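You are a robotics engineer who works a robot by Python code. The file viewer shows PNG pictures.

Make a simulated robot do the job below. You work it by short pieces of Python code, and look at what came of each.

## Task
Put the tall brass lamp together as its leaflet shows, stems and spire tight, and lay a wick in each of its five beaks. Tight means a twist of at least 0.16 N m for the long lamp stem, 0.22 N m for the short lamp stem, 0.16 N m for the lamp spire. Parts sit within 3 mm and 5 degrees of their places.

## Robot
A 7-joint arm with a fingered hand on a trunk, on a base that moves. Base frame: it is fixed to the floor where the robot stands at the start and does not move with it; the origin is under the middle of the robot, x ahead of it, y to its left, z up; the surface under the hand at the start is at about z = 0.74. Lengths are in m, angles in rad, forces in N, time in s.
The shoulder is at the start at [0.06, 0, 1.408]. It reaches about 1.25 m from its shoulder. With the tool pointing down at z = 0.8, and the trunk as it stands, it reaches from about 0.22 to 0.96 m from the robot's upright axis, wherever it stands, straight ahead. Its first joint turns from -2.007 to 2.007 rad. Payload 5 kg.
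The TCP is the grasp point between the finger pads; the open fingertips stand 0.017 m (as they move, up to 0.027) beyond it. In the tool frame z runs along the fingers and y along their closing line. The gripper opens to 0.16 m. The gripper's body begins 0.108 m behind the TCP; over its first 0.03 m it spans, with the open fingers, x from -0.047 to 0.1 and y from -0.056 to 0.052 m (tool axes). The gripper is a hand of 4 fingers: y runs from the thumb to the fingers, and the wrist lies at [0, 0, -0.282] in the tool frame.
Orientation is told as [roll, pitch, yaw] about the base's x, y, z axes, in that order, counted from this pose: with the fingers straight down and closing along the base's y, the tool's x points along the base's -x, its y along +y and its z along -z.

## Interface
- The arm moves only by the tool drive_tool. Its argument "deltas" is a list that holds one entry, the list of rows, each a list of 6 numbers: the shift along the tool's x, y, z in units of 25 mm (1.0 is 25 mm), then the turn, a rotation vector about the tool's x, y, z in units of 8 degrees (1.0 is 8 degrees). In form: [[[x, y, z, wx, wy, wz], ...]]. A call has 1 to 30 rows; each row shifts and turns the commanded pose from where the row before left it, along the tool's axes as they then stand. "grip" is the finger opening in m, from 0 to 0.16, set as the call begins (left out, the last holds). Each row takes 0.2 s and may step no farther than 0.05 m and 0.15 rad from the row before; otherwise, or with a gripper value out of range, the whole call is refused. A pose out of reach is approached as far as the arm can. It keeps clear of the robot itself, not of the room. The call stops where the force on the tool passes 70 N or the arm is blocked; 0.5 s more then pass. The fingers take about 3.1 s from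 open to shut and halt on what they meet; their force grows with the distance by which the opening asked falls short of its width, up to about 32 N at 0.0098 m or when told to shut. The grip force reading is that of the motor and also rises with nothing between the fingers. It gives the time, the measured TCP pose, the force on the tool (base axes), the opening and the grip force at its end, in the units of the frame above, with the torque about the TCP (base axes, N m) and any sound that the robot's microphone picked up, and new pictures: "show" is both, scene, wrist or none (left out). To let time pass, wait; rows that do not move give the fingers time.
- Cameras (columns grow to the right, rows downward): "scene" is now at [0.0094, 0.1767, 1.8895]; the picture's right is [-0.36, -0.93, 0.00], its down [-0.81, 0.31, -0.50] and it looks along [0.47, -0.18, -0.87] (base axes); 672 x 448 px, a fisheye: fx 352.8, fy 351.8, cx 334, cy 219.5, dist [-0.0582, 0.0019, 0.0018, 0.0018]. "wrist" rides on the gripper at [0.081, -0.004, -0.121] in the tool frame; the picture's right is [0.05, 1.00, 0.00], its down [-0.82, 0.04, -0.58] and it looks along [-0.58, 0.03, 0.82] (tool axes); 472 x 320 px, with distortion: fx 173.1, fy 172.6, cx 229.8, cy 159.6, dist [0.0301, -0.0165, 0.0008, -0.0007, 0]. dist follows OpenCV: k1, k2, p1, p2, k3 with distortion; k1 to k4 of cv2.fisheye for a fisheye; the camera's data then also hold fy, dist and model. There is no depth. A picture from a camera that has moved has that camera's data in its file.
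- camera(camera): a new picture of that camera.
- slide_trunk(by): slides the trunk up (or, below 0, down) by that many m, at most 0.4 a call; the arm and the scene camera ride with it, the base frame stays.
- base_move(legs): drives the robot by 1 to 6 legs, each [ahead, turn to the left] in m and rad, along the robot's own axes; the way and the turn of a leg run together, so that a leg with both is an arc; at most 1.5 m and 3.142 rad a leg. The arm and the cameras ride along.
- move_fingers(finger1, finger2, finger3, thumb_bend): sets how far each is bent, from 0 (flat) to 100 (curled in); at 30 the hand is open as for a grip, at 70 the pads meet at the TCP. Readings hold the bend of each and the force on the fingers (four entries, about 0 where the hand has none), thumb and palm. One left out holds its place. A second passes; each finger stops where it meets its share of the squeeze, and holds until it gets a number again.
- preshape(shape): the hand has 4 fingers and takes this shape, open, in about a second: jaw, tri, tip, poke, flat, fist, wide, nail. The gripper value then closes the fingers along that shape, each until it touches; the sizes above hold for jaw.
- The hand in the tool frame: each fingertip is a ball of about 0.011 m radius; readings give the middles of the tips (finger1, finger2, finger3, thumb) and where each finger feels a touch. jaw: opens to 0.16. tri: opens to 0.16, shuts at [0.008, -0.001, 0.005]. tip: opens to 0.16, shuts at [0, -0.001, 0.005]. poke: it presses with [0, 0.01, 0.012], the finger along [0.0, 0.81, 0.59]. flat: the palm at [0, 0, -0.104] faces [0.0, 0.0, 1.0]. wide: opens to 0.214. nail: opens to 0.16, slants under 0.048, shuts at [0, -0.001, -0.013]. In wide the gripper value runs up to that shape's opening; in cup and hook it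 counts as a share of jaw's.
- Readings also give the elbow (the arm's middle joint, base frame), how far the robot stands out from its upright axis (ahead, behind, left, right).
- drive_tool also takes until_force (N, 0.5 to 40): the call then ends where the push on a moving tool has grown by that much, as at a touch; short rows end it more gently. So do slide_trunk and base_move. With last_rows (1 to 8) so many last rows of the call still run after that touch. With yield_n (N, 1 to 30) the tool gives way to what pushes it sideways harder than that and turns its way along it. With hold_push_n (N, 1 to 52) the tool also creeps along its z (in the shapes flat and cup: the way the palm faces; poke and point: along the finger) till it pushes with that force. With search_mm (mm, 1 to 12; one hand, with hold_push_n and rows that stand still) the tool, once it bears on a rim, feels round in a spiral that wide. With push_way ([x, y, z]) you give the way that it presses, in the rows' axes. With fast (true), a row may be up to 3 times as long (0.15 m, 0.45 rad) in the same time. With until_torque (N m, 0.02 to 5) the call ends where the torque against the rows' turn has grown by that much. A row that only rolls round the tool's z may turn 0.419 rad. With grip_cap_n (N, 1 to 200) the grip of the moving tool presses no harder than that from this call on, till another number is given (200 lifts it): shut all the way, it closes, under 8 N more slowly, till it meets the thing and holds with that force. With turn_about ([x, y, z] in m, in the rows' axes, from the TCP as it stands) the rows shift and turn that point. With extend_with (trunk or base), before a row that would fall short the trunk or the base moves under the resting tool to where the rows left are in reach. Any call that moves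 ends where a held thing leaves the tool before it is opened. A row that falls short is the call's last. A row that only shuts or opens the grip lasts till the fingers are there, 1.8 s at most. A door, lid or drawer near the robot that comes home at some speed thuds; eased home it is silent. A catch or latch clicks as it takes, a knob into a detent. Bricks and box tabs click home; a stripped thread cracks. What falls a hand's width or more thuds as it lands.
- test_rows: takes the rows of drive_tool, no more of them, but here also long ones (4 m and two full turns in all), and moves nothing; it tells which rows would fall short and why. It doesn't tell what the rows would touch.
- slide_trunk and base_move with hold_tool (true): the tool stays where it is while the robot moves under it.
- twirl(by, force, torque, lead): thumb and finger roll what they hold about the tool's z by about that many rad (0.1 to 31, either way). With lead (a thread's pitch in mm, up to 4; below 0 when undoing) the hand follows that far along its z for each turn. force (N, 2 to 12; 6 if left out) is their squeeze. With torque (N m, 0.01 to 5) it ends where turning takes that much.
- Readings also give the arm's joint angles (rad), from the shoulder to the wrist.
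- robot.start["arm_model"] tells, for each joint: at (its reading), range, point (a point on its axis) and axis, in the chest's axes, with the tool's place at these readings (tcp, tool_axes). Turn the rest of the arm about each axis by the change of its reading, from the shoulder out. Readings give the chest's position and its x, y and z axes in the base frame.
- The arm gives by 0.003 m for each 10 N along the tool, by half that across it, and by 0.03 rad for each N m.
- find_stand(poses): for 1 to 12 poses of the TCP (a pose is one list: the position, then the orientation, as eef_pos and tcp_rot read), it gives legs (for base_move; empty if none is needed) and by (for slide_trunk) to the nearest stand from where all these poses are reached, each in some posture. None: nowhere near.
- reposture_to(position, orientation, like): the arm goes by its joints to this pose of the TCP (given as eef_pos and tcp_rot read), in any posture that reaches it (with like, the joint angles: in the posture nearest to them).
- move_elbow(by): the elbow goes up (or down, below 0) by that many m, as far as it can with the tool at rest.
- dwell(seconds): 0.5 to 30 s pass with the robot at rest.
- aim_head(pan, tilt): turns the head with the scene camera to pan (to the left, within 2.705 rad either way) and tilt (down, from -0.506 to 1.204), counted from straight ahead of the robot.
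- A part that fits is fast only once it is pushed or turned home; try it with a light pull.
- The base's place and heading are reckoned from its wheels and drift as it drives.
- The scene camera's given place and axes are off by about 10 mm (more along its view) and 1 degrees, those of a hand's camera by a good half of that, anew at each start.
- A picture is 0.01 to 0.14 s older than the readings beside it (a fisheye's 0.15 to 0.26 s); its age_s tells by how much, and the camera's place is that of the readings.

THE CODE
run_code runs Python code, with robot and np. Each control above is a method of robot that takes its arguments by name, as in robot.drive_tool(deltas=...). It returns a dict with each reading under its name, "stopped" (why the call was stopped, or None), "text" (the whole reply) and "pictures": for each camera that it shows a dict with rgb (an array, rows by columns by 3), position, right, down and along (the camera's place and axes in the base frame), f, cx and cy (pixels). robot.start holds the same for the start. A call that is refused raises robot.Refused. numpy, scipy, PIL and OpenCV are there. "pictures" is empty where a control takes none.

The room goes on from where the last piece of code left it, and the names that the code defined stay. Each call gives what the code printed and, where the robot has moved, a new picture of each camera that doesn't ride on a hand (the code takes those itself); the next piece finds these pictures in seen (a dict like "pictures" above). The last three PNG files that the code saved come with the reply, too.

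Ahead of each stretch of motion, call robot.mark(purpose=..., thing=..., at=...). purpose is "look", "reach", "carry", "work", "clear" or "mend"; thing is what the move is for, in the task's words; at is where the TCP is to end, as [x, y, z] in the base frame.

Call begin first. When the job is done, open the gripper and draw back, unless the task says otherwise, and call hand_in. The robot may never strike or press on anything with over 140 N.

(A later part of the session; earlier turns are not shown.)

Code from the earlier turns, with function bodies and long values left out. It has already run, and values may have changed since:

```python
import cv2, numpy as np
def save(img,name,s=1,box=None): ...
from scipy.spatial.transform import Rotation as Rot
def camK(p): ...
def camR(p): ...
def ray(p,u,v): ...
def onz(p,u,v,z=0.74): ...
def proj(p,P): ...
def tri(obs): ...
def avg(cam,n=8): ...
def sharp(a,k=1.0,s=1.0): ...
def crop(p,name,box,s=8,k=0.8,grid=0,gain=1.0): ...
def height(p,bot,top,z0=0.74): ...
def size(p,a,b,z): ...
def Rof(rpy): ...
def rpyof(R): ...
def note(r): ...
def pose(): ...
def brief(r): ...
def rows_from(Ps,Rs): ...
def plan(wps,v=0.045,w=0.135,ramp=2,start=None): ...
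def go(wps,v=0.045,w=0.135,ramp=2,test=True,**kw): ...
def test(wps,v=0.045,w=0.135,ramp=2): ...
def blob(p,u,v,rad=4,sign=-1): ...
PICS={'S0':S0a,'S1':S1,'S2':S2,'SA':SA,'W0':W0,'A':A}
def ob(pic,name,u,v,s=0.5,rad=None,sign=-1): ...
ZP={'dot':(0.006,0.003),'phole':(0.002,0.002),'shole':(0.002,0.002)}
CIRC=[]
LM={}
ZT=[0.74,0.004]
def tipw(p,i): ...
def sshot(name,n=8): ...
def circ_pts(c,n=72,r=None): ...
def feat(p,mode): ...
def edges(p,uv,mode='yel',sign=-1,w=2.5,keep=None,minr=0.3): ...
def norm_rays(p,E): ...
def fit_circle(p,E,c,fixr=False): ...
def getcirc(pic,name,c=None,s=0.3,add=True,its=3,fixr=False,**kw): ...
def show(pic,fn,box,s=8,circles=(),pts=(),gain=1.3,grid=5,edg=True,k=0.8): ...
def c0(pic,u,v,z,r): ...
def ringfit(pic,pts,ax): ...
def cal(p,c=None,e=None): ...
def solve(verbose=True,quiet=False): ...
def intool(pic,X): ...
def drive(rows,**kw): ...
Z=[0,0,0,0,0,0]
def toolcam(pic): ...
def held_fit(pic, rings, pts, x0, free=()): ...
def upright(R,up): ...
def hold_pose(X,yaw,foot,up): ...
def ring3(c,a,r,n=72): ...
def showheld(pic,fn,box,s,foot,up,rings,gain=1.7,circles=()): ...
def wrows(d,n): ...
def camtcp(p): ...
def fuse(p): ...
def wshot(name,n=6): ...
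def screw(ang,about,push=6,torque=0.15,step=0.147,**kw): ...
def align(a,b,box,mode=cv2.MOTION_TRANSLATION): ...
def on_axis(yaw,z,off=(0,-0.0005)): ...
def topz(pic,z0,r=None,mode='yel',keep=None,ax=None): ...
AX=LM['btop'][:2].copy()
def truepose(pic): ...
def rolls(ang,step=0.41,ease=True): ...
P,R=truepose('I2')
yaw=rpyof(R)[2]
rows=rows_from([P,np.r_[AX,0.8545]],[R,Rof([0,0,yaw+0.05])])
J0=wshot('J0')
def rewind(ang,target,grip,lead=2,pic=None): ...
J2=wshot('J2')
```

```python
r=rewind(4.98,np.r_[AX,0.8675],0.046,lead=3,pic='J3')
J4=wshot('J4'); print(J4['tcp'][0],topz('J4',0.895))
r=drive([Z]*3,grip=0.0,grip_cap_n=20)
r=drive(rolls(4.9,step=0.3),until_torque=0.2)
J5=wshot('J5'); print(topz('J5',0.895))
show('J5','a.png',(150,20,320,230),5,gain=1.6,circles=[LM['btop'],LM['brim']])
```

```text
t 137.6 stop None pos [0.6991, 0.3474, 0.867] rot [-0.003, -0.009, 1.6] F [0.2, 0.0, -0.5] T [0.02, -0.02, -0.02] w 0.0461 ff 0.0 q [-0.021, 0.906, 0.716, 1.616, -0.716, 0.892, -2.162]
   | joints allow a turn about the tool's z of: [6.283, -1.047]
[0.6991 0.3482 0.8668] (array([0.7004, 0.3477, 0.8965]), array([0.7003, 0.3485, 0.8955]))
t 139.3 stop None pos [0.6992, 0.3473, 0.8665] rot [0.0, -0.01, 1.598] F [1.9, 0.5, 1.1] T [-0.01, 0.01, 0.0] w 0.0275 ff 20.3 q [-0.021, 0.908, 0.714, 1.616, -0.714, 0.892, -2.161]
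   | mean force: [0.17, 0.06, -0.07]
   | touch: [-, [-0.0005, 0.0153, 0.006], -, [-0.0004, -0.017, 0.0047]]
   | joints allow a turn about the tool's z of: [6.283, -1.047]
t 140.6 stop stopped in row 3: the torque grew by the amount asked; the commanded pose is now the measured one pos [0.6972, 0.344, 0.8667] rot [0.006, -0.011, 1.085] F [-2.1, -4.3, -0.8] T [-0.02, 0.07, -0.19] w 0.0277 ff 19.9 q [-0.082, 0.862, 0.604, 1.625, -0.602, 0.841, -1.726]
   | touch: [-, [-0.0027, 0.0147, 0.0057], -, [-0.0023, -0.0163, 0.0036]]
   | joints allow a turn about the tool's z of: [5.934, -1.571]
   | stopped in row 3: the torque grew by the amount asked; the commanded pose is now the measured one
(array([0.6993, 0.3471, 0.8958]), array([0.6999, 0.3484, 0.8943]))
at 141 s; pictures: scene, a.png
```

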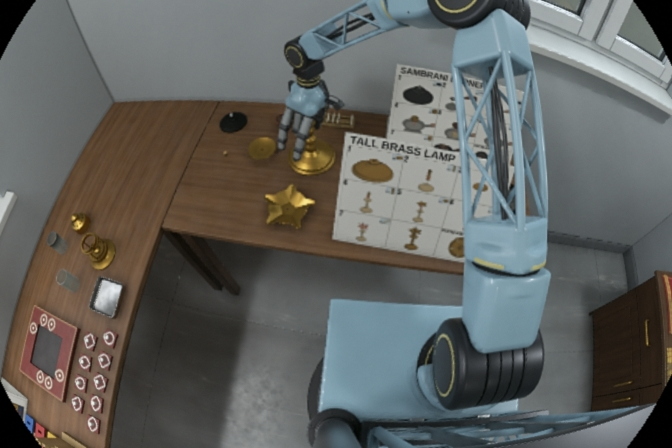

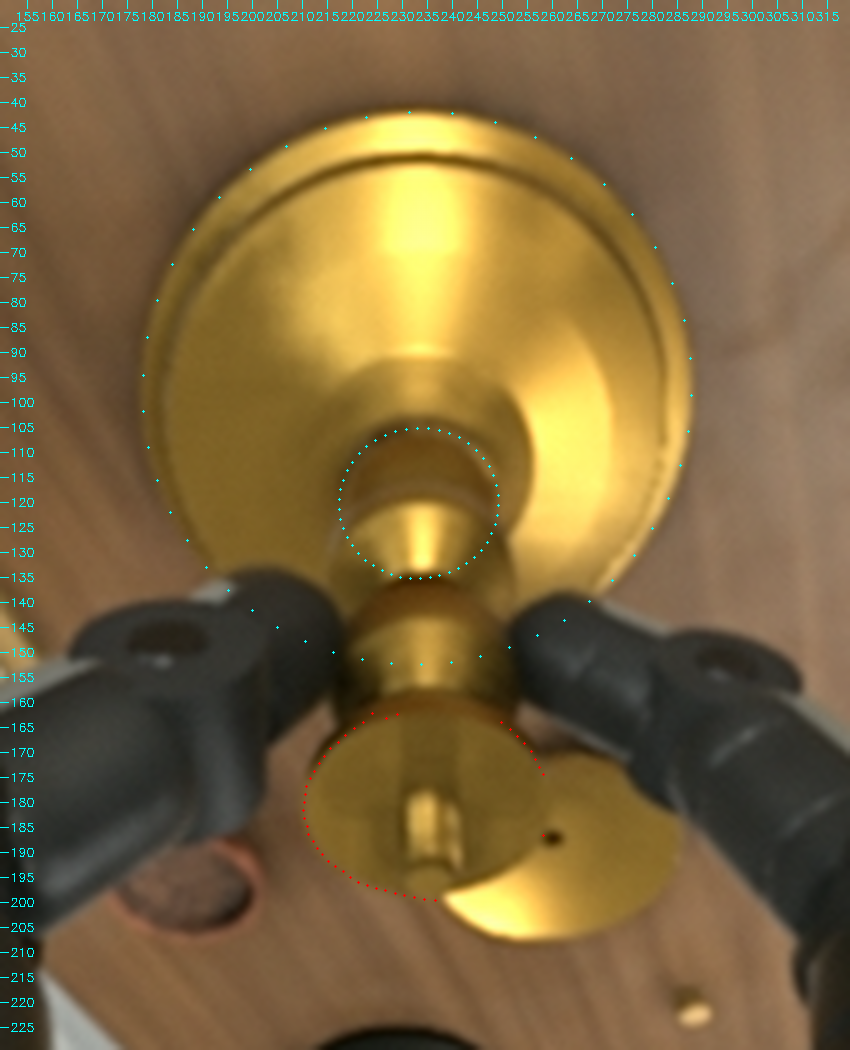

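```python
def slowturn(ang,step=0.03,still=2,**kw):
    n=int(np.ceil(abs(ang)/step)); return drive([[0,0,0,0,0,ang/n/np.radians(8)]]*n+[Z]*still,**kw)
r=slowturn(0.12)
r=slowturn(0.12) if r['ft_torque'][2]<0.2 else r
```

```text
t 141.9 stop None pos [0.6962, 0.3432, 0.8666] rot [0.008, -0.008, 0.969] F [-4.5, -3.5, 0.9] T [-0.02, 0.04, 0.23] w 0.0275 ff 20.3 q [-0.099, 0.855, 0.578, 1.625, -0.574, 0.836, -1.628]
   | mean force: [-4.47, -4.2, 0.62]
   | touch: [-, [-0.0027, 0.0154, 0.0067], -, [-0.0022, -0.0161, 0.0021]]
   | joints allow a turn about the tool's z of: [5.76, -1.745]
at 142 s; pictures: scene
```

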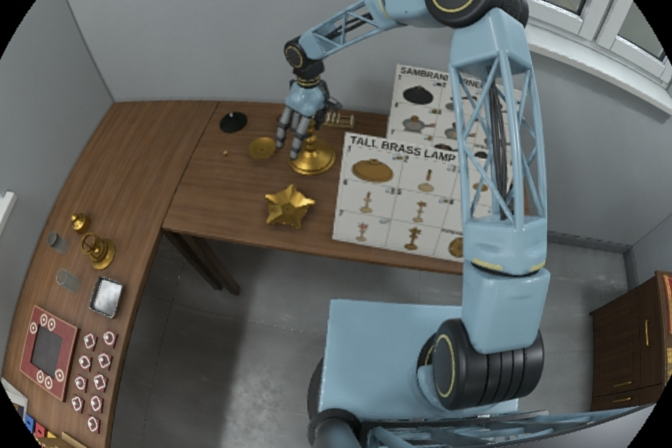

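```python
r=slowturn(0.06)
J6=wshot('J6')
show('J6','a.png',(195,80,275,160),12,gain=1.9,circles=[])
```

```text
t 143.0 stop None pos [0.6957, 0.3432, 0.8665] rot [0.011, -0.007, 0.915] F [-5.0, -7.3, 0.4] T [-0.06, 0.02, 0.27] w 0.0279 ff 20.2 q [-0.105, 0.85, 0.567, 1.627, -0.56, 0.829, -1.583]
   | mean force: [-6.34, -5.54, 0.75]
   | touch: [-, [-0.0023, 0.0157, 0.0061], -, [-0.0024, -0.0153, 0.0028]]
   | joints allow a turn about the tool's z of: [5.76, -1.745]
at 143 s; pictures: scene, a.png
```

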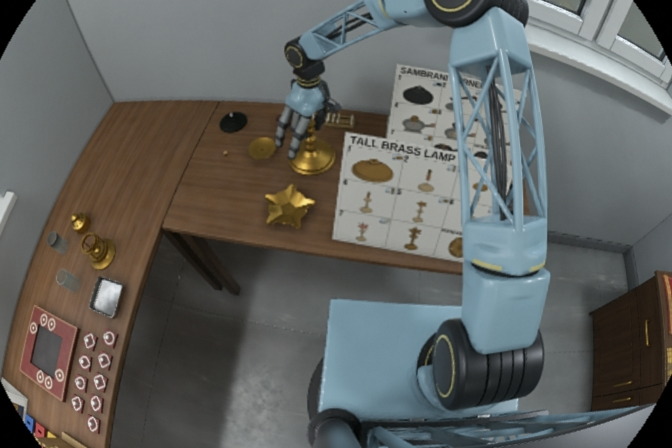

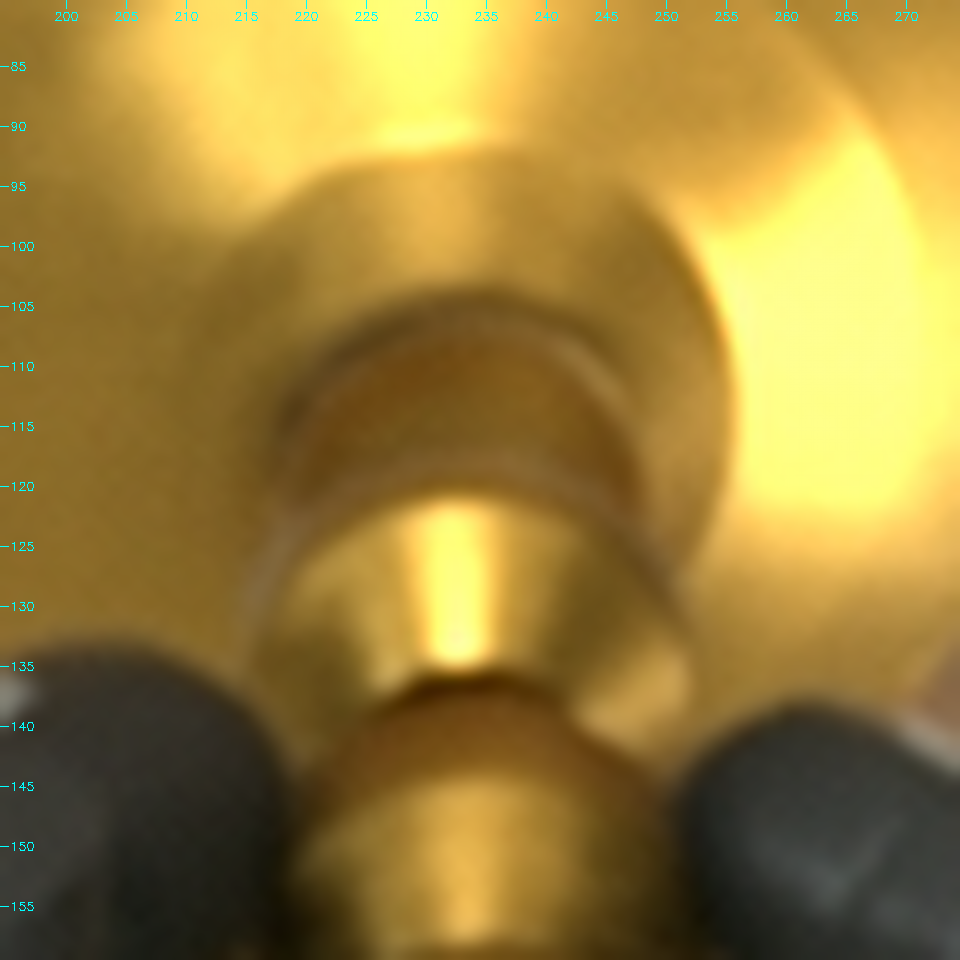

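```python
robot.mark(purpose='clear',thing='long lamp stem',at=[0.696,0.343,0.867])
r=note(robot.preshape(shape='jaw')); brief(r)
PC=LM['prim'][:2].copy()
robot.mark(purpose='reach',thing='drip plate',at=[PC[0],PC[1],0.759])
r=go([([0.712,0.40,0.895],[0,0,1.05]),([PC[0]+0.002,PC[1]-0.01,0.86],[0,0,1.2]),([PC[0],PC[1],0.795],[0,0,1.2])],v=0.035,grip=0.125)
print(r['fingertips'])
K1=wshot('K1'); SK1=sshot('SK1')
show('K1','a.png',(0,0,472,320),3,gain=1.4,grid=20,circles=[LM['prim'],LM['brim']])
show('SK1','b.png',(230,90,350,190),9,gain=1.4,circles=[np.r_[AX,0.8935,0.0167],LM['brim']])
```

```text
t 143.9 stop None pos [0.6979, 0.3463, 0.8668] rot [0.012, -0.011, 0.906] F [-0.5, -0.3, -0.6] T [0.0, 0.02, 0.02] w 0.1587 ff 0.2 q [-0.108, 0.852, 0.565, 1.621, -0.559, 0.829, -1.578]
t 146.3 stop None pos [0.714, 0.5118, 0.7924] rot [-0.006, 0.002, 1.207] F [-0.2, 0.0, -0.5] T [-0.01, 0.03, 0.0] w 0.1251 ff 0.0 q [-0.358, 1.122, 0.572, 1.241, -0.646, 0.958, -1.738]
   | joints allow a turn about the tool's z of: [5.585, -1.396]
[[0.0294, 0.0722, 0.0069], [-0.0004, 0.0736, 0.007], [-0.029, 0.0717, 0.0075], [-0.0002, -0.0752, 0.004]]
at 146 s; pictures: scene, a.png, b.png
```

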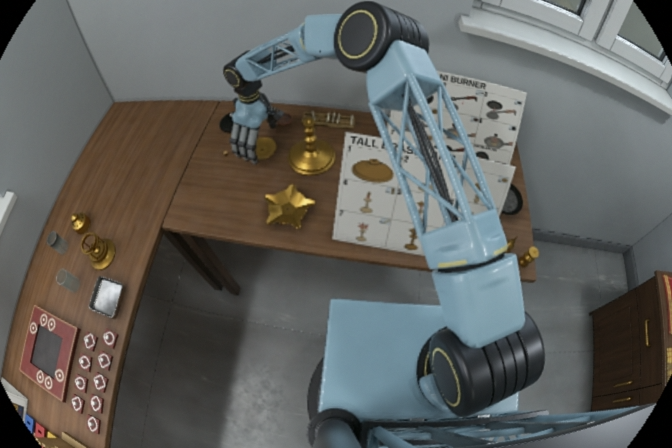

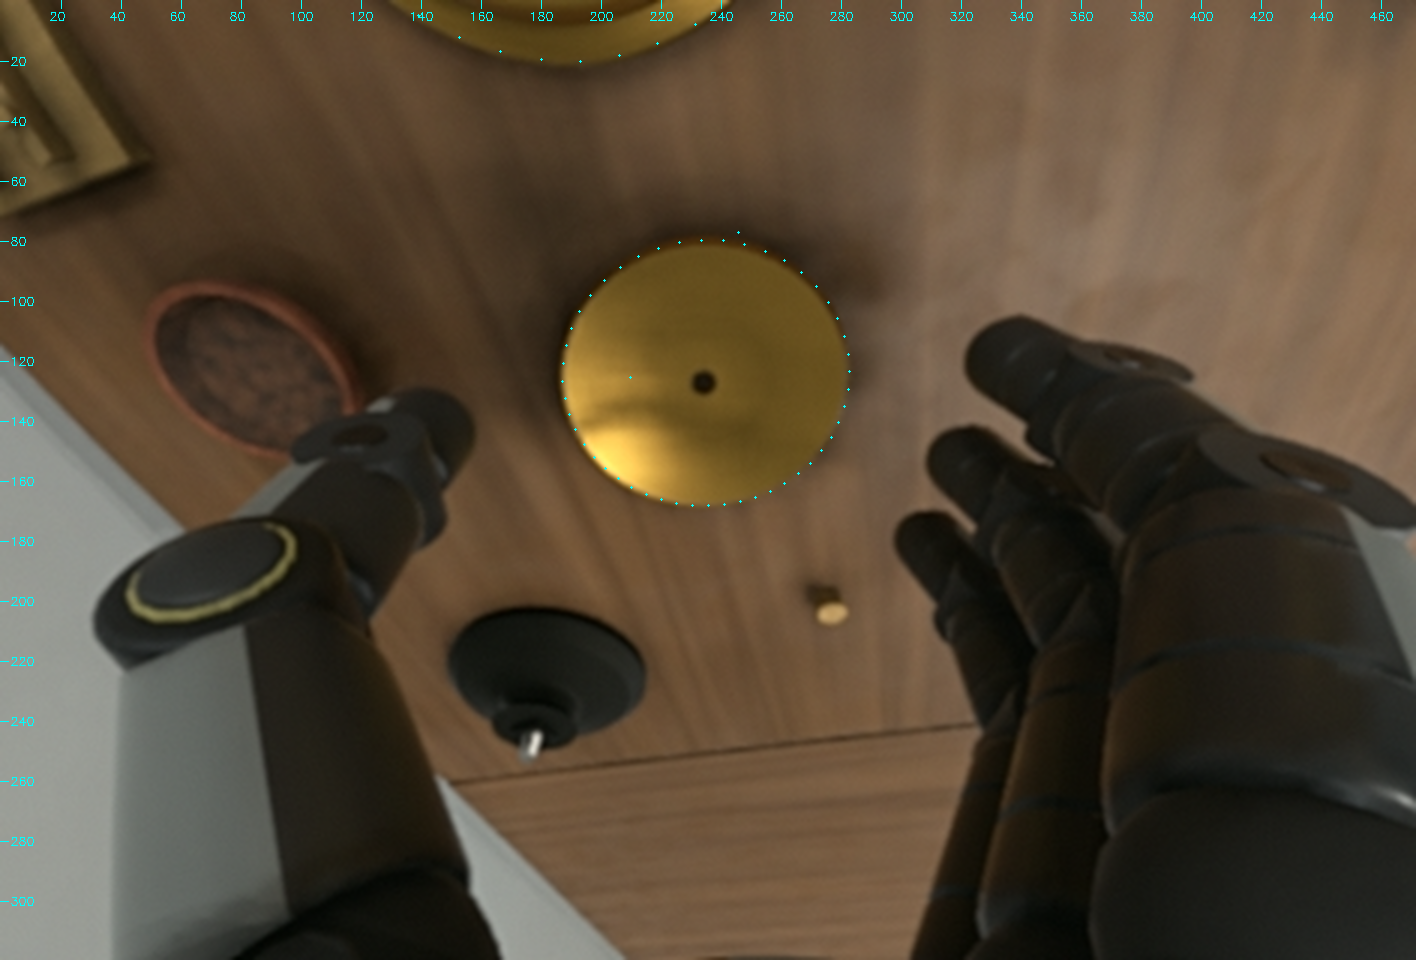

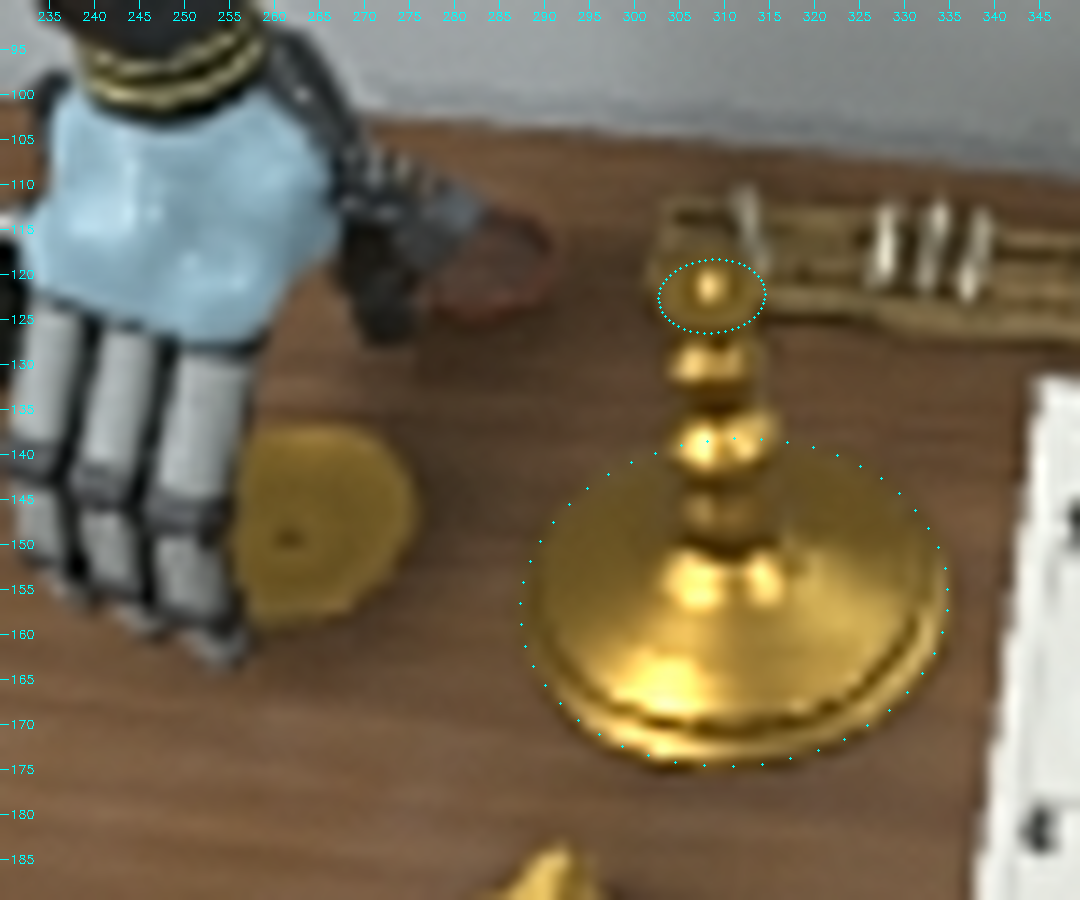

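```python
getcirc('K1','prim',mode='yel',w=3); ob('K1','phole',234,127,.3,6); ob('K1','dottop',276.8,203.6,.4,6,1)
solve(False,True); print(LM['prim'],LM['phole'],K1['e'])
P,R=truepose('K1'); PC=LM['prim'][:2].copy(); Rt=Rof([0,0,1.2])
tgt=np.r_[PC,0.768]-Rt@np.array([0,-0.0005,0])
rows,Y=plan([(tgt,[0,0,1.2])],v=0.014,ramp=1,start=(P,R))
r=drive(rows,grip=0.115)
r=drive(wrows([0,0,-0.012],8),until_force=3.5)
print(r['fingertips'],r['finger forces'])
K2=wshot('K2')
show('K2','a.png',(110,70,360,230),5,gain=1.5,grid=10,circles=[LM['prim']])
```

```text
K1 prim [0.7143 0.512  0.7521 0.0463] 72
scene [-0.0041  0.0102  0.0022 -0.0138  0.0073  0.0023]
wrist [-0.0048  0.0022  0.0076  0.0048  0.0009 -0.0123] +- [0.0004 0.0009 0.0013 0.0021 0.0017 0.002 ]
zt 0.7425 0.0018 cost 83.5
[0.714  0.5119 0.7519 0.0466] [0.7139 0.5118 0.7436] [-0.0003 -0.0002  0.0002 -0.0002  0.0002 -0.0001]
t 147.4 stop None pos [0.714, 0.5123, 0.768] rot [-0.001, -0.002, 1.198] F [0.0, -0.9, 0.4] T [-0.02, 0.02, 0.03] w 0.1154 ff 0.1 q [-0.361, 1.152, 0.562, 1.234, -0.651, 0.929, -1.731]
   | joints allow a turn about the tool's z of: [5.585, -1.396]
t 149.8 stop None pos [0.7141, 0.51, 0.7579] rot [0.004, -0.005, 1.199] F [-0.1, -0.4, 2.5] T [0.02, 0.22, 0.02] w 0.1154 ff 0.0 q [-0.361, 1.166, 0.559, 1.229, -0.653, 0.92, -1.733]
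   | touch: [[0.0332, 0.0715, 0.0181], -, [-0.027, 0.073, 0.018], -]
   | joints allow a turn about the tool's z of: [5.585, -1.396]
[[0.0295, 0.0682, 0.0071], [0.0001, 0.0681, 0.0069], [-0.0308, 0.0684, 0.0066], [-0.0002, -0.0699, 0.0052]] [2.1, 0.2, 0.7, 0.0, 0.0, 0.0]
at 150 s; pictures: scene, a.png
```

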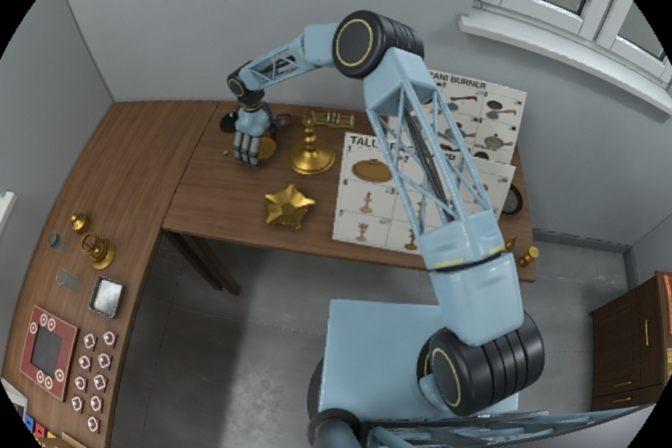

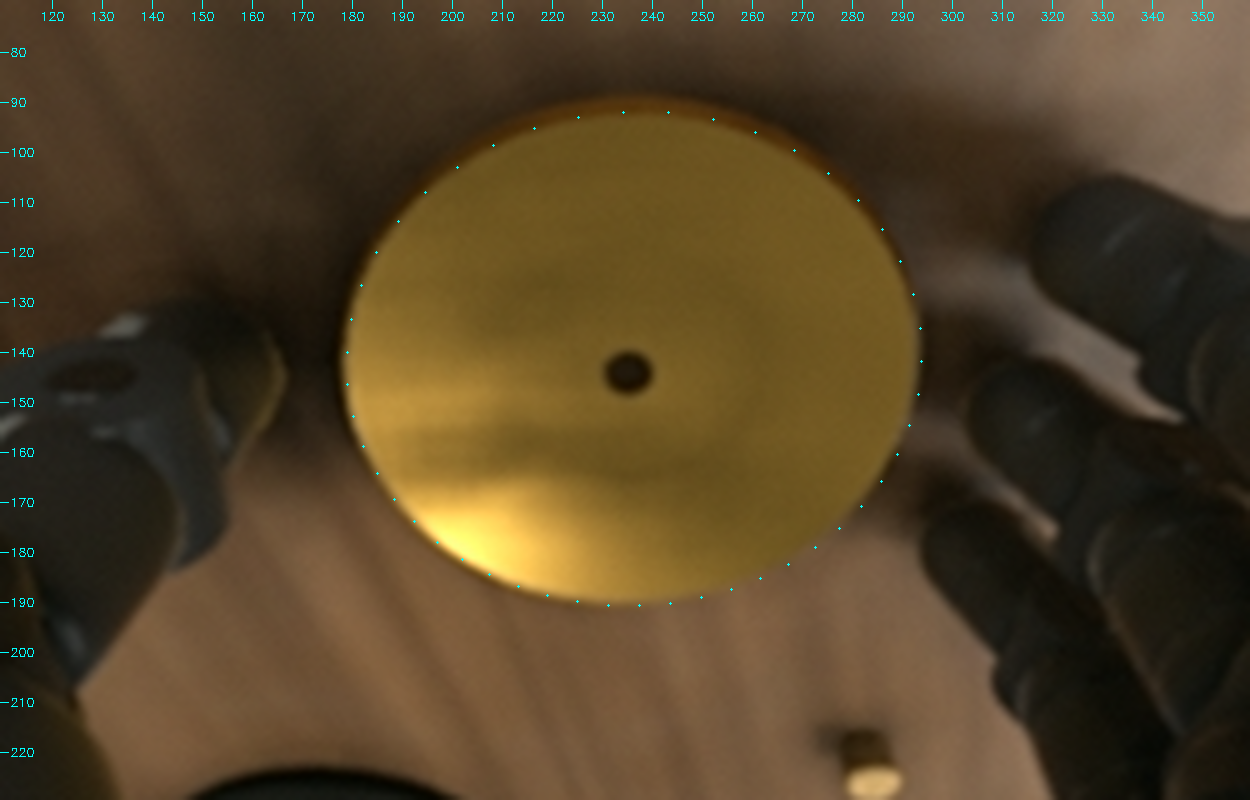

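```python
ZT[:]=[0.740,0.0006]
r=drive(wrows([0,0.001,0.0018],1)+[Z]*5,grip=0.0,grip_cap_n=10)
print(r['fingertips'],r['finger forces'])
K3=wshot('K3')
show('K3','a.png',(110,70,360,230),5,gain=1.5,grid=10,circles=[LM['prim']])
```

```text
t 151.5 stop None pos [0.7146, 0.513, 0.7583] rot [0.002, -0.007, 1.199] F [1.2, -0.8, 1.0] T [0.02, 0.05, 0.03] w 0.088 ff 0.0 q [-0.363, 1.164, 0.559, 1.23, -0.653, 0.92, -1.731]
   | mean force: [-0.06, 0.2, 0.2]
   | touch: [[0.0358, 0.0503, 0.0187], -, [-0.0244, 0.0531, 0.0192], [-0.0016, -0.0459, 0.0064]]
   | joints allow a turn about the tool's z of: [5.585, -1.396]
[[0.0295, 0.0492, 0.0063], [0.0001, 0.0558, 0.0063], [-0.0301, 0.0516, 0.0069], [0.0004, -0.0576, 0.005]] [0.4, 0.2, 0.3, 0.0, 0.6, 0.1]
at 151 s; pictures: scene, a.png
```

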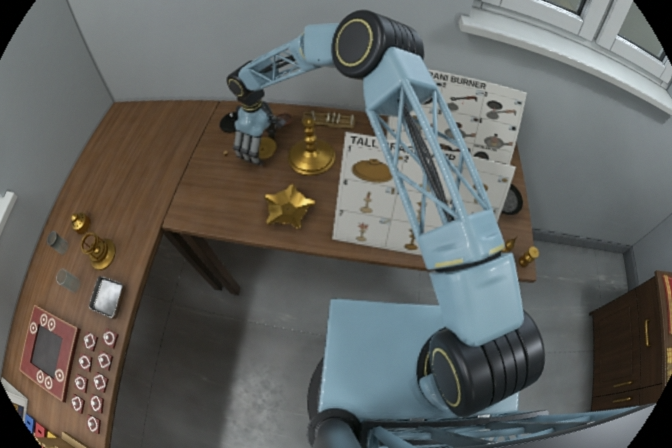

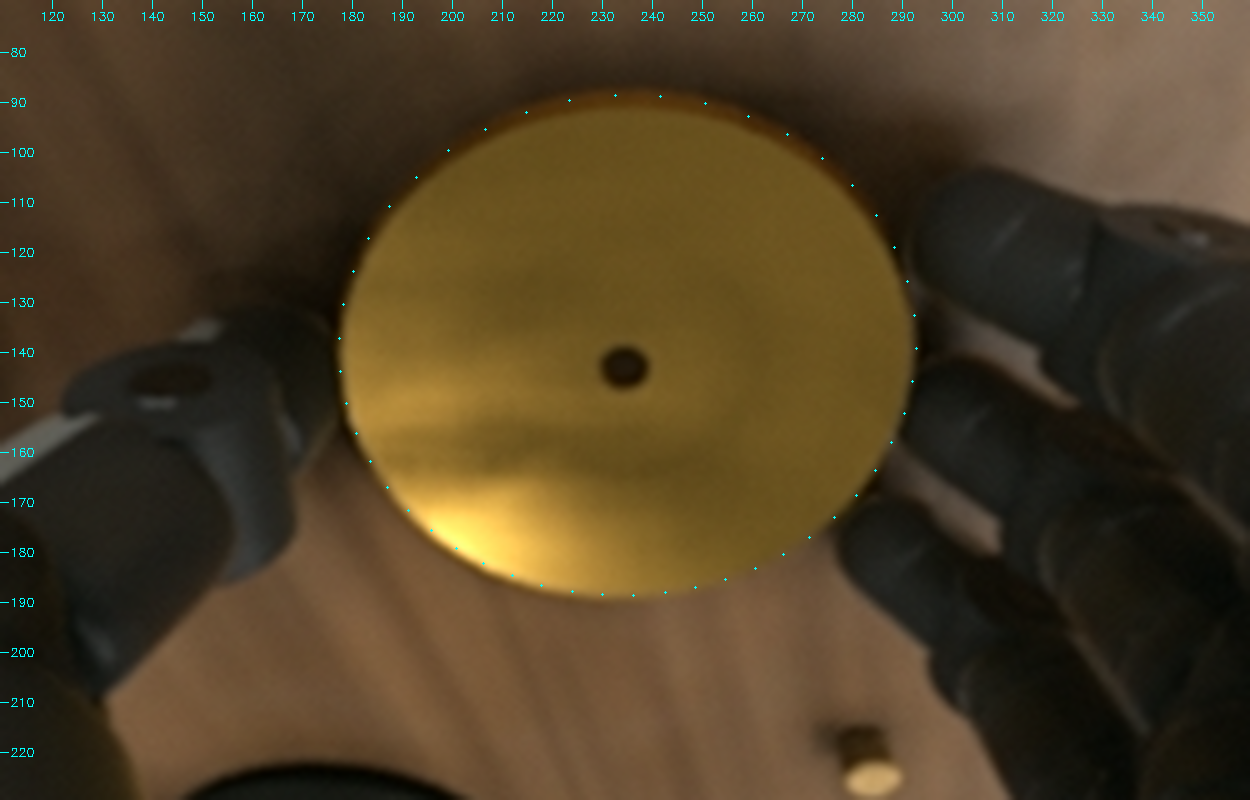

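```python
r=drive(wrows([0,0,0.0006],1)+[Z]*4,grip=0.0,grip_cap_n=12)
print(r['fingertips'],r['finger forces'])
K4=wshot('K4')
show('K4','a.png',(110,70,360,230),5,gain=1.5,grid=10,circles=[LM['prim']])
```

```text
t 152.7 stop None pos [0.7151, 0.5112, 0.7594] rot [0.0, -0.005, 1.199] F [0.1, 1.0, 0.0] T [0.01, -0.06, -0.06] w 0.0799 ff 11.8 q [-0.363, 1.164, 0.557, 1.23, -0.654, 0.918, -1.73]
   | mean force: [-0.43, 0.3, 0.32]
   | touch: [[0.0268, 0.0388, 0.0068], [0.0005, 0.0442, 0.0069], [-0.0255, 0.0359, 0.008], [-0.0003, -0.0457, 0.0064]]
   | joints allow a turn about the tool's z of: [5.585, -1.396]
[[0.0302, 0.045, 0.0054], [0.0007, 0.0544, 0.0063], [-0.03, 0.0432, 0.0068], [0.0001, -0.0557, 0.0038]] [3.9, 3.5, 3.6, 0.0, 10.3, 0.1]
at 153 s; pictures: scene, a.png
```

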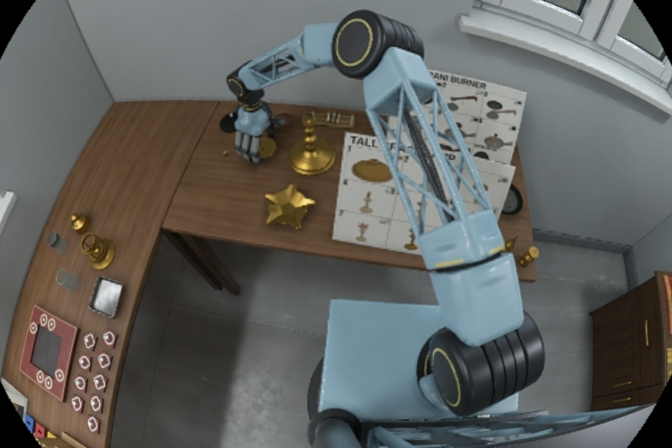

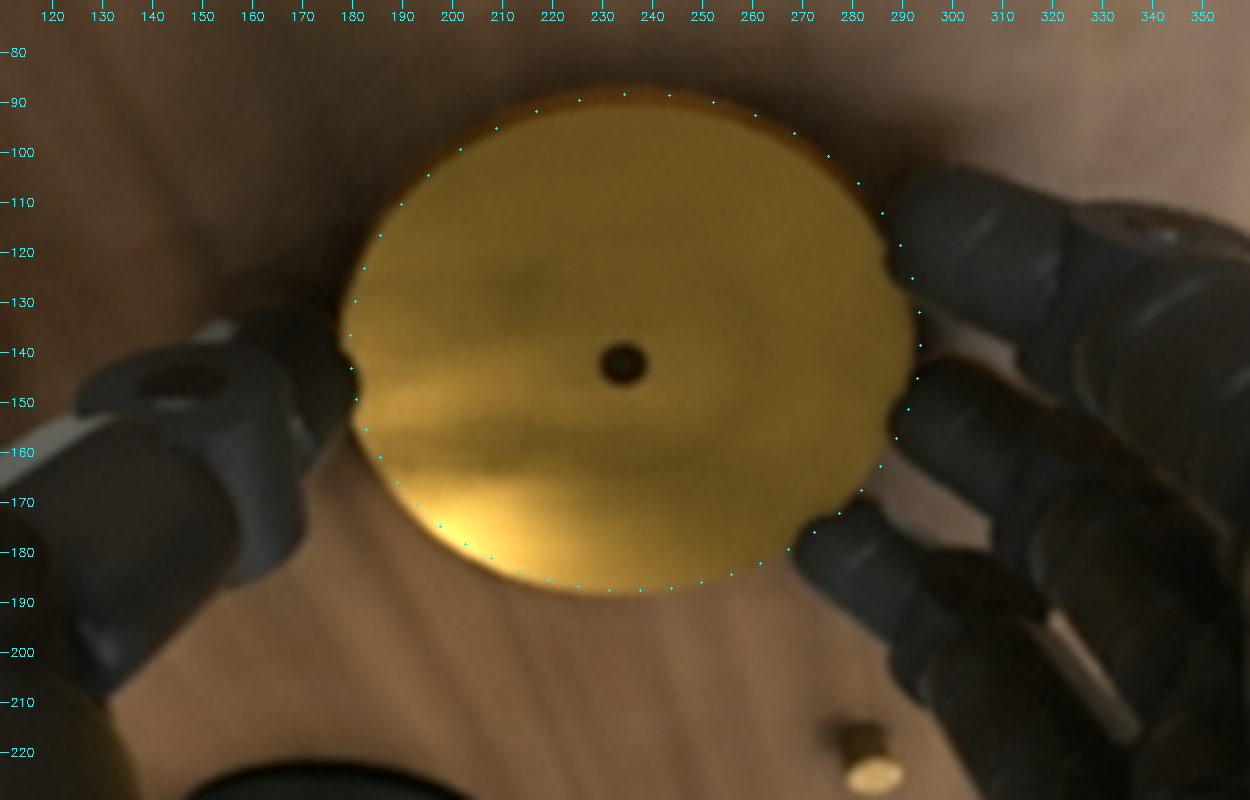

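```python
robot.mark(purpose='carry',thing='drip plate',at=[AX[0],AX[1],0.912])
Rt=Rof([0,0,1.2]); T1=np.r_[AX,0.942]+Rt@np.array([-0.062,0,0])
r=go([([0.715,0.511,0.80],[0,0,1.2]),([0.718,0.485,0.905],[0,0,1.2]),(T1,[0,0,1.2])],v=0.035)
print(r['fingertips'],r['finger forces'])
L1=wshot('L1')
show('L1','a.png',(130,0,350,210),6,gain=1.4,grid=10,circles=[LM['brim'],np.r_[AX,0.8935,0.0167]])
```

```text
t 153.7 stop stopped in row 3: the held thing left the tool; the commanded pose is now the measured one pos [0.715, 0.5121, 0.7864] rot [0.0, -0.007, 1.198] F [0.1, 0.6, -1.5] T [-0.03, -0.05, -0.01] w 0.0495 ff 0.1 q [-0.358, 1.127, 0.565, 1.243, -0.639, 0.941, -1.737]
   | joints allow a turn about the tool's z of: [5.585, -1.396]
   | stopped in row 3: the held thing left the tool; the commanded pose is now the measured one
[[0.0301, 0.0305, 0.0066], [0.0001, 0.0401, 0.0063], [-0.0297, 0.0297, 0.0057], [0.0002, -0.0386, 0.0034]] [0.1, 0.0, 0.0, 0.0, 0.0, 0.1]
at 155 s; pictures: scene, a.png
```

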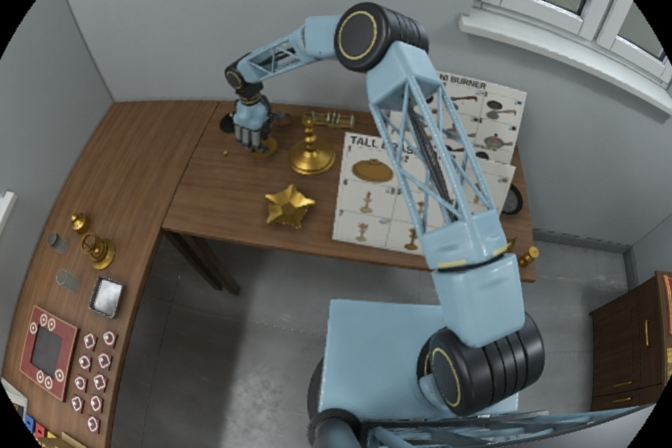

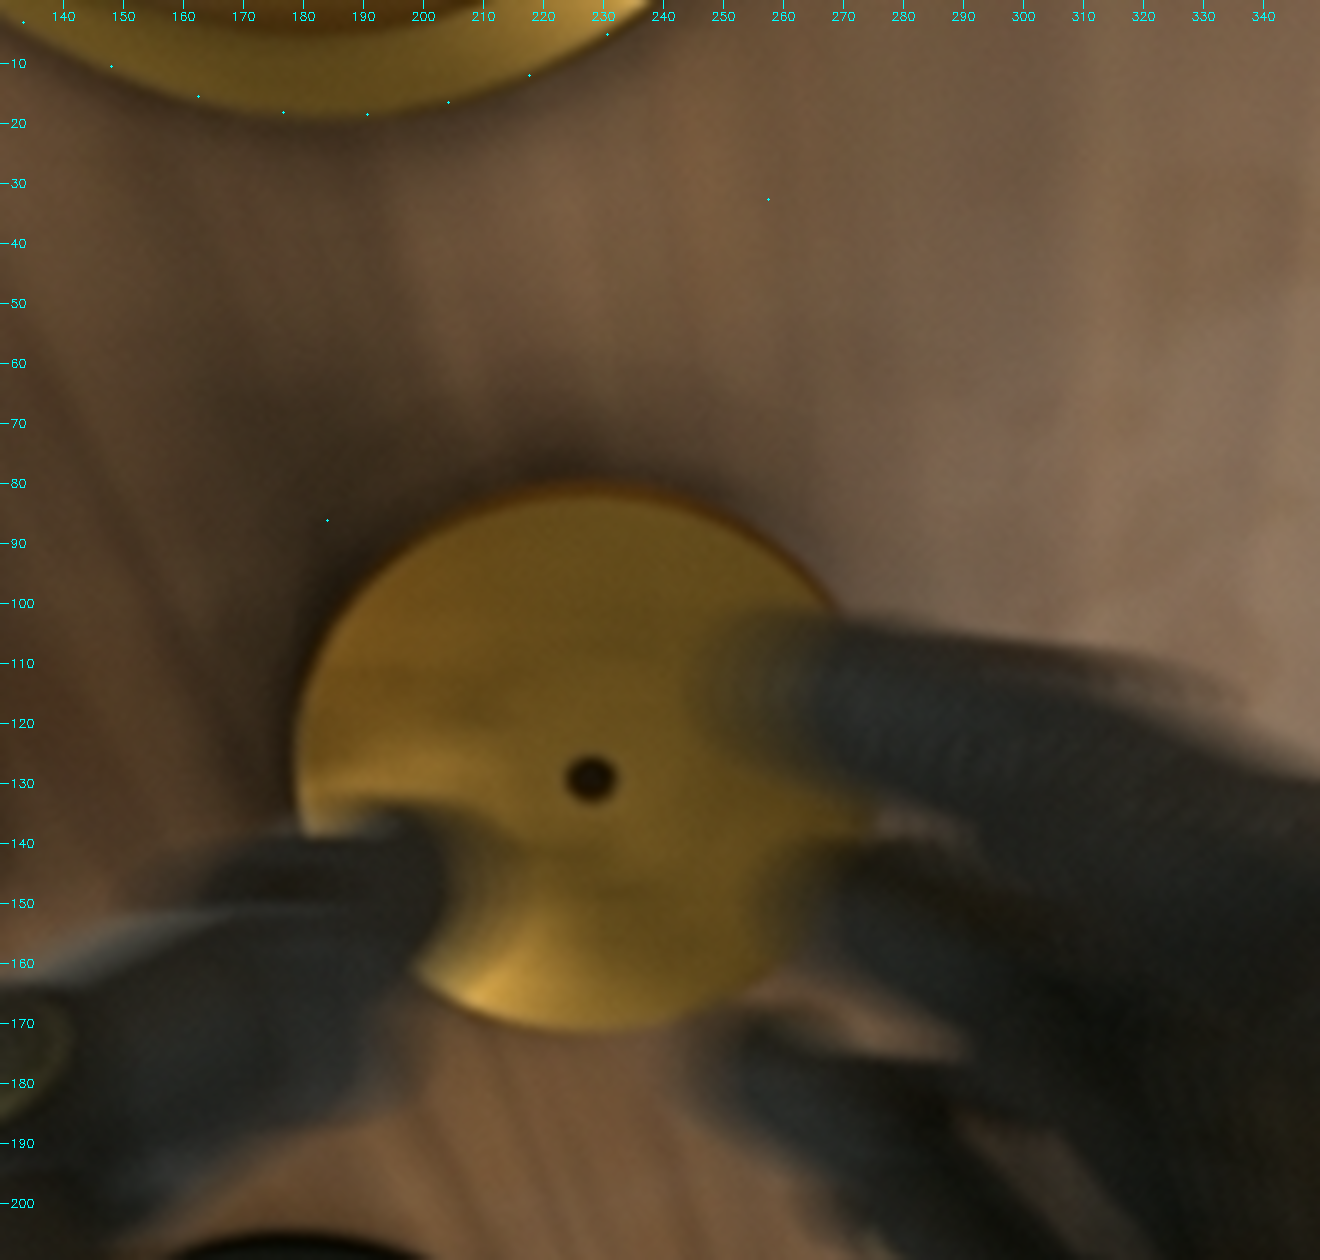

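```python
L1=wshot('L1')
CIRC[:]=[c for c in CIRC]; ZP['phole']=(0.003,0.0015); ZP['shole']=(0.003,0.0015)
solve(False,True); print(LM['prim'],LM['phole'],LM['btop'],LM['ltop'])
c=getcirc('L1','prim2',c=LM['prim']+[0.005,-0.002,0,0],add=False,mode='yel',w=5,keep=lambda q:q[1]<100 or (q[1]>166 and 205<q[0]<225) or (q[0]<190 and q[1]<128),fixr=True)
print('hole',onz(cal(L1),*blob(L1,228,129.3,6),LM['phole'][2]))
show('L1','a.png',(130,40,350,210),5,gain=1.4,grid=10,circles=[c])
```

```text
scene [-0.0044  0.0101  0.0026 -0.0143  0.0075  0.0024]
wrist [-0.0048  0.0017  0.0083  0.0051  0.0008 -0.0122] +- [0.0004 0.0007 0.0009 0.0021 0.0016 0.002 ]
zt 0.7402 0.0006 cost 84.4
[0.714  0.5119 0.751  0.0466] [0.714  0.5118 0.7427] [0.6997 0.3484 0.7895 0.0187] [0.5665 0.5469 0.8439 0.0167]
L1 prim2 [0.7202 0.5105 0.751  0.0466] 28
hole [0.7203 0.51   0.7427]
at 155 s; pictures: a.png
```

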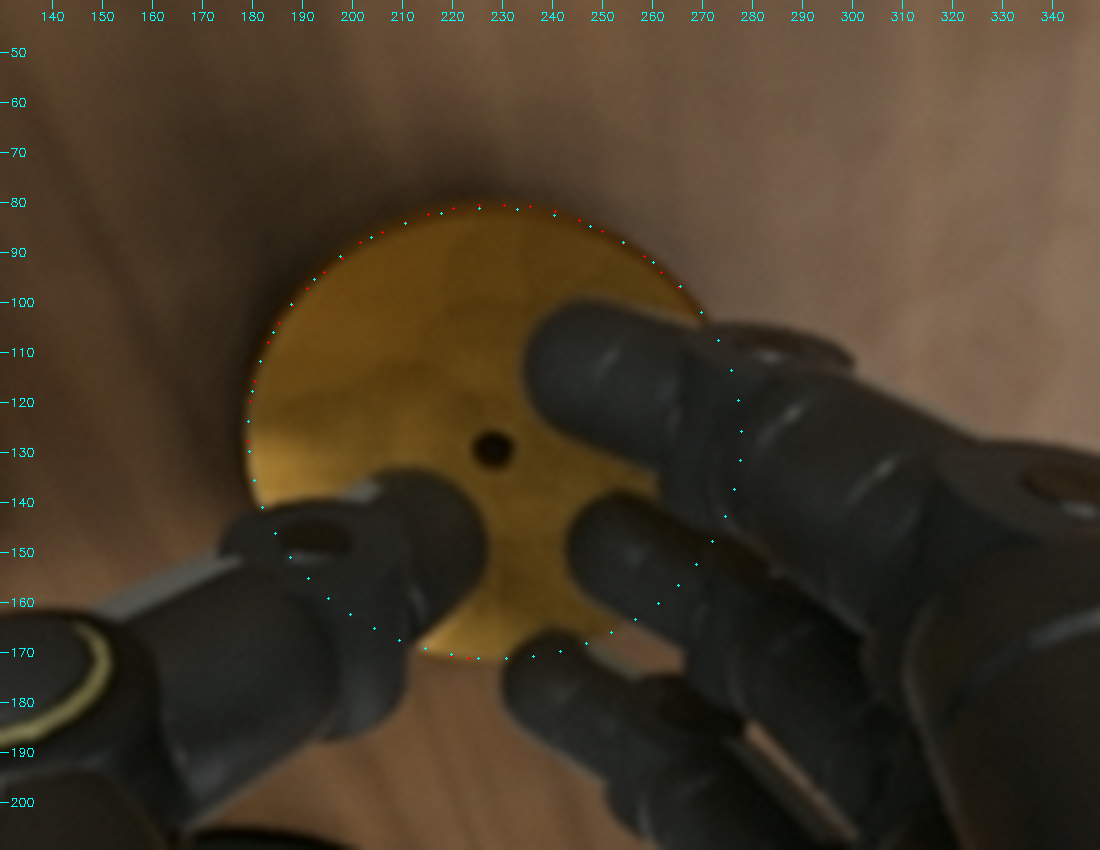

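```python
PC=np.array([0.7202,0.5103])
robot.mark(purpose='mend',thing='drip plate',at=[PC[0],PC[1],0.757])
Rt=Rof([0,0,1.2])@Rot.from_rotvec([-0.024,0,0]).as_matrix()
P,R=truepose('L1')
rows,Y=plan([(np.r_[PC,0.778],rpyof(Rt))],v=0.004,ramp=1,start=(P,R))
r=drive(rows+[Z]*4,grip=0.112)
print(r['fingertips'])
P,R=pose(); print((R@np.array(r['fingertips']).T).T+P)
```

```text
t 157.5 stop None pos [0.7198, 0.5115, 0.7778] rot [0.017, 0.003, 1.197] F [-0.2, 0.0, -0.2] T [0.03, 0.0, 0.0] w 0.1095 ff 0.1 q [-0.356, 1.155, 0.571, 1.203, -0.628, 0.967, -1.761]
   | mean force: [0.11, 0.18, 0.08]
   | joints allow a turn about the tool's z of: [5.585, -1.396]
[[0.0302, 0.0658, 0.0068], [-0.0007, 0.0663, 0.0066], [-0.029, 0.0665, 0.0063], [0.0005, -0.0691, 0.0037]]
[[0.6474 0.5074 0.7722]
 [0.6582 0.5364 0.7723]
 [0.6684 0.5628 0.7725]
 [0.7839 0.4858 0.7729]]
at 158 s; pictures: scene
```

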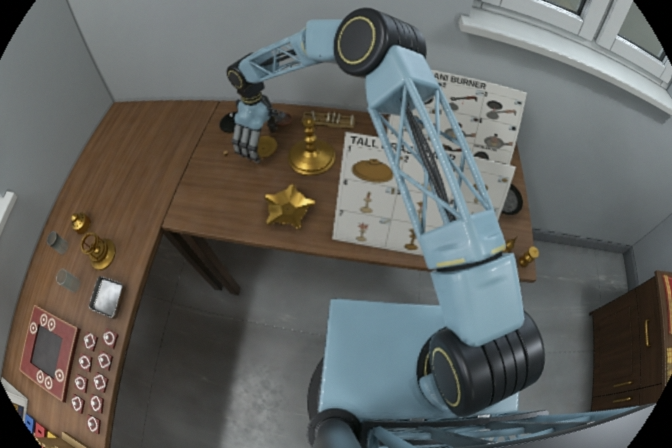

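```python
rows=wrows([0.0004,-0.0008,-0.014],3); rows=[list(x) for x in rows]
for x in rows: x[3]=-0.011/3/np.radians(8)
r=drive(rows)
r=drive(wrows([0,0,-0.009],6)+[Z]*2,until_force=6)
print(r['fingertips'],r['finger forces'])
P,R=pose(); print((R@np.array(r['fingertips']).T).T+P)
```

```text
t 158.6 stop None pos [0.7202, 0.5106, 0.7635] rot [0.03, 0.001, 1.198] F [-0.1, 0.6, 0.1] T [-0.03, 0.03, -0.01] w 0.11 ff 0.1 q [-0.353, 1.18, 0.572, 1.19, -0.627, 0.958, -1.772]
   | joints allow a turn about the tool's z of: [5.585, -1.396]
t 160.4 stop stopped in row 6: the force on the tool changed by as much as was asked; the commanded pose now lies on the row's line, as far along as the tool got pos [0.7199, 0.5105, 0.7583] rot [0.026, 0.005, 1.198] F [0.0, -0.1, 0.6] T [-0.01, -0.07, -0.01] w 0.1123 ff 0.1 q [-0.356, 1.183, 0.567, 1.19, -0.628, 0.955, -1.768]
   | touch: [-, -, -, [-0.0062, -0.0767, 0.0169]]
   | joints allow a turn about the tool's z of: [5.585, -1.396]
   | stopped in row 6: the force on the tool changed by as much as was asked; the commanded pose now lies on the row's line, as far along as the tool got
[[0.0302, 0.0658, 0.0068], [-0.0007, 0.0663, 0.0066], [-0.029, 0.0665, 0.0063], [0.0004, -0.0693, 0.0035]] [0.0, 0.0, 0.0, 0.0, 0.7, 0.0]
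[[0.6475 0.5064 0.7534]
 [0.6583 0.5353 0.7534]
 [0.6684 0.5618 0.7536]
 [0.7842 0.4849 0.753 ]]
at 160 s; pictures: scene
```

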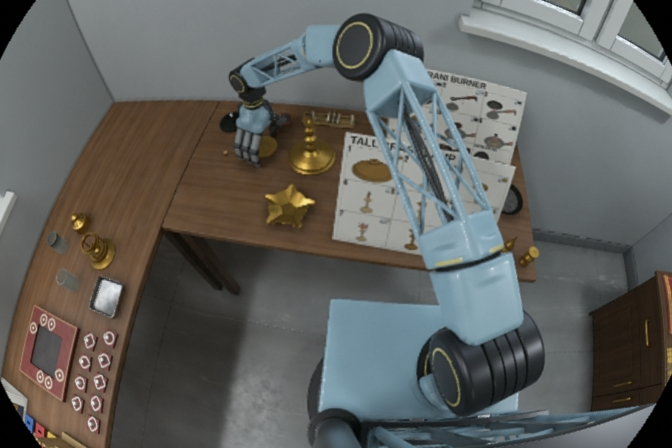

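```python
row=[0,0,0,0.009/np.radians(8),0,0]
r=drive([row,row]+[Z]*4,hold_push_n=6,grip=0.104)
print(r['fingertips'],r['finger forces'])
P,R=pose(); print((R@np.array(r['fingertips']).T).T+P)
```

```text
t 161.9 stop None pos [0.7195, 0.5109, 0.7573] rot [0.015, -0.002, 1.195] F [-1.8, 0.0, 4.1] T [-0.05, -0.18, -0.04] w 0.1036 ff 0.0 q [-0.36, 1.178, 0.56, 1.203, -0.637, 0.937, -1.756]
   | mean force: [-0.52, -0.08, 3.84]
   | touch: [-, -, [-0.0294, 0.0654, 0.0188], [0.0012, -0.0726, 0.0171]]
   | joints allow a turn about the tool's z of: [5.585, -1.396]
[[0.0307, 0.0637, 0.0062], [-0.0005, 0.0632, 0.0056], [-0.0297, 0.0621, 0.0072], [-0.0005, -0.065, 0.0046]] [0.1, 0.1, 0.5, 0.1, 3.4, 0.0]
[[0.6489 0.5058 0.752 ]
 [0.6608 0.5346 0.7526]
 [0.6725 0.5614 0.7511]
 [0.7801 0.4875 0.7517]]
at 162 s; pictures: scene
```

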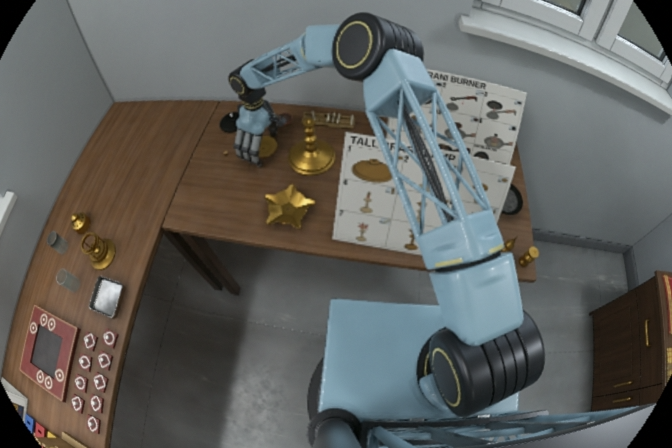

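```python
r=drive([[0,0,0.0012/.025,0.005/np.radians(8),0,0]]+[Z]*9,hold_push_n=7,grip=0.0,grip_cap_n=14)
print(r['fingertips'],r['finger forces'])
P,R=pose(); print((R@np.array(r['fingertips']).T).T+P)
K5=wshot('K5')
show('K5','a.png',(110,70,360,230),5,gain=1.5,grid=10,circles=[np.r_[PC,LM['prim'][2:]]])
```

```text
t 164.4 stop None pos [0.7196, 0.5111, 0.7578] rot [0.015, -0.005, 1.2] F [-0.9, 0.6, 7.4] T [0.02, 0.02, 0.01] w 0.082 ff 14.5 q [-0.36, 1.178, 0.56, 1.203, -0.637, 0.937, -1.759]
   | mean force: [-1.4, 0.76, 7.51]
   | touch: [[0.0298, 0.0434, 0.0147], [0.0014, 0.0449, 0.0069], [-0.028, 0.0429, 0.0154], [0.0014, -0.0562, 0.0121]]
   | joints allow a turn about the tool's z of: [5.585, -1.396]
[[0.0295, 0.0469, 0.0063], [-0.0001, 0.0542, 0.0056], [-0.0304, 0.0451, 0.006], [0.0, -0.0572, 0.0041]] [2.9, 1.6, 3.3, 0.1, 5.2, 0.1]
[[0.6651 0.5007 0.7521]
 [0.6691 0.5309 0.753 ]
 [0.6885 0.5558 0.7526]
 [0.7729 0.4904 0.7528]]
at 164 s; pictures: scene, a.png
```

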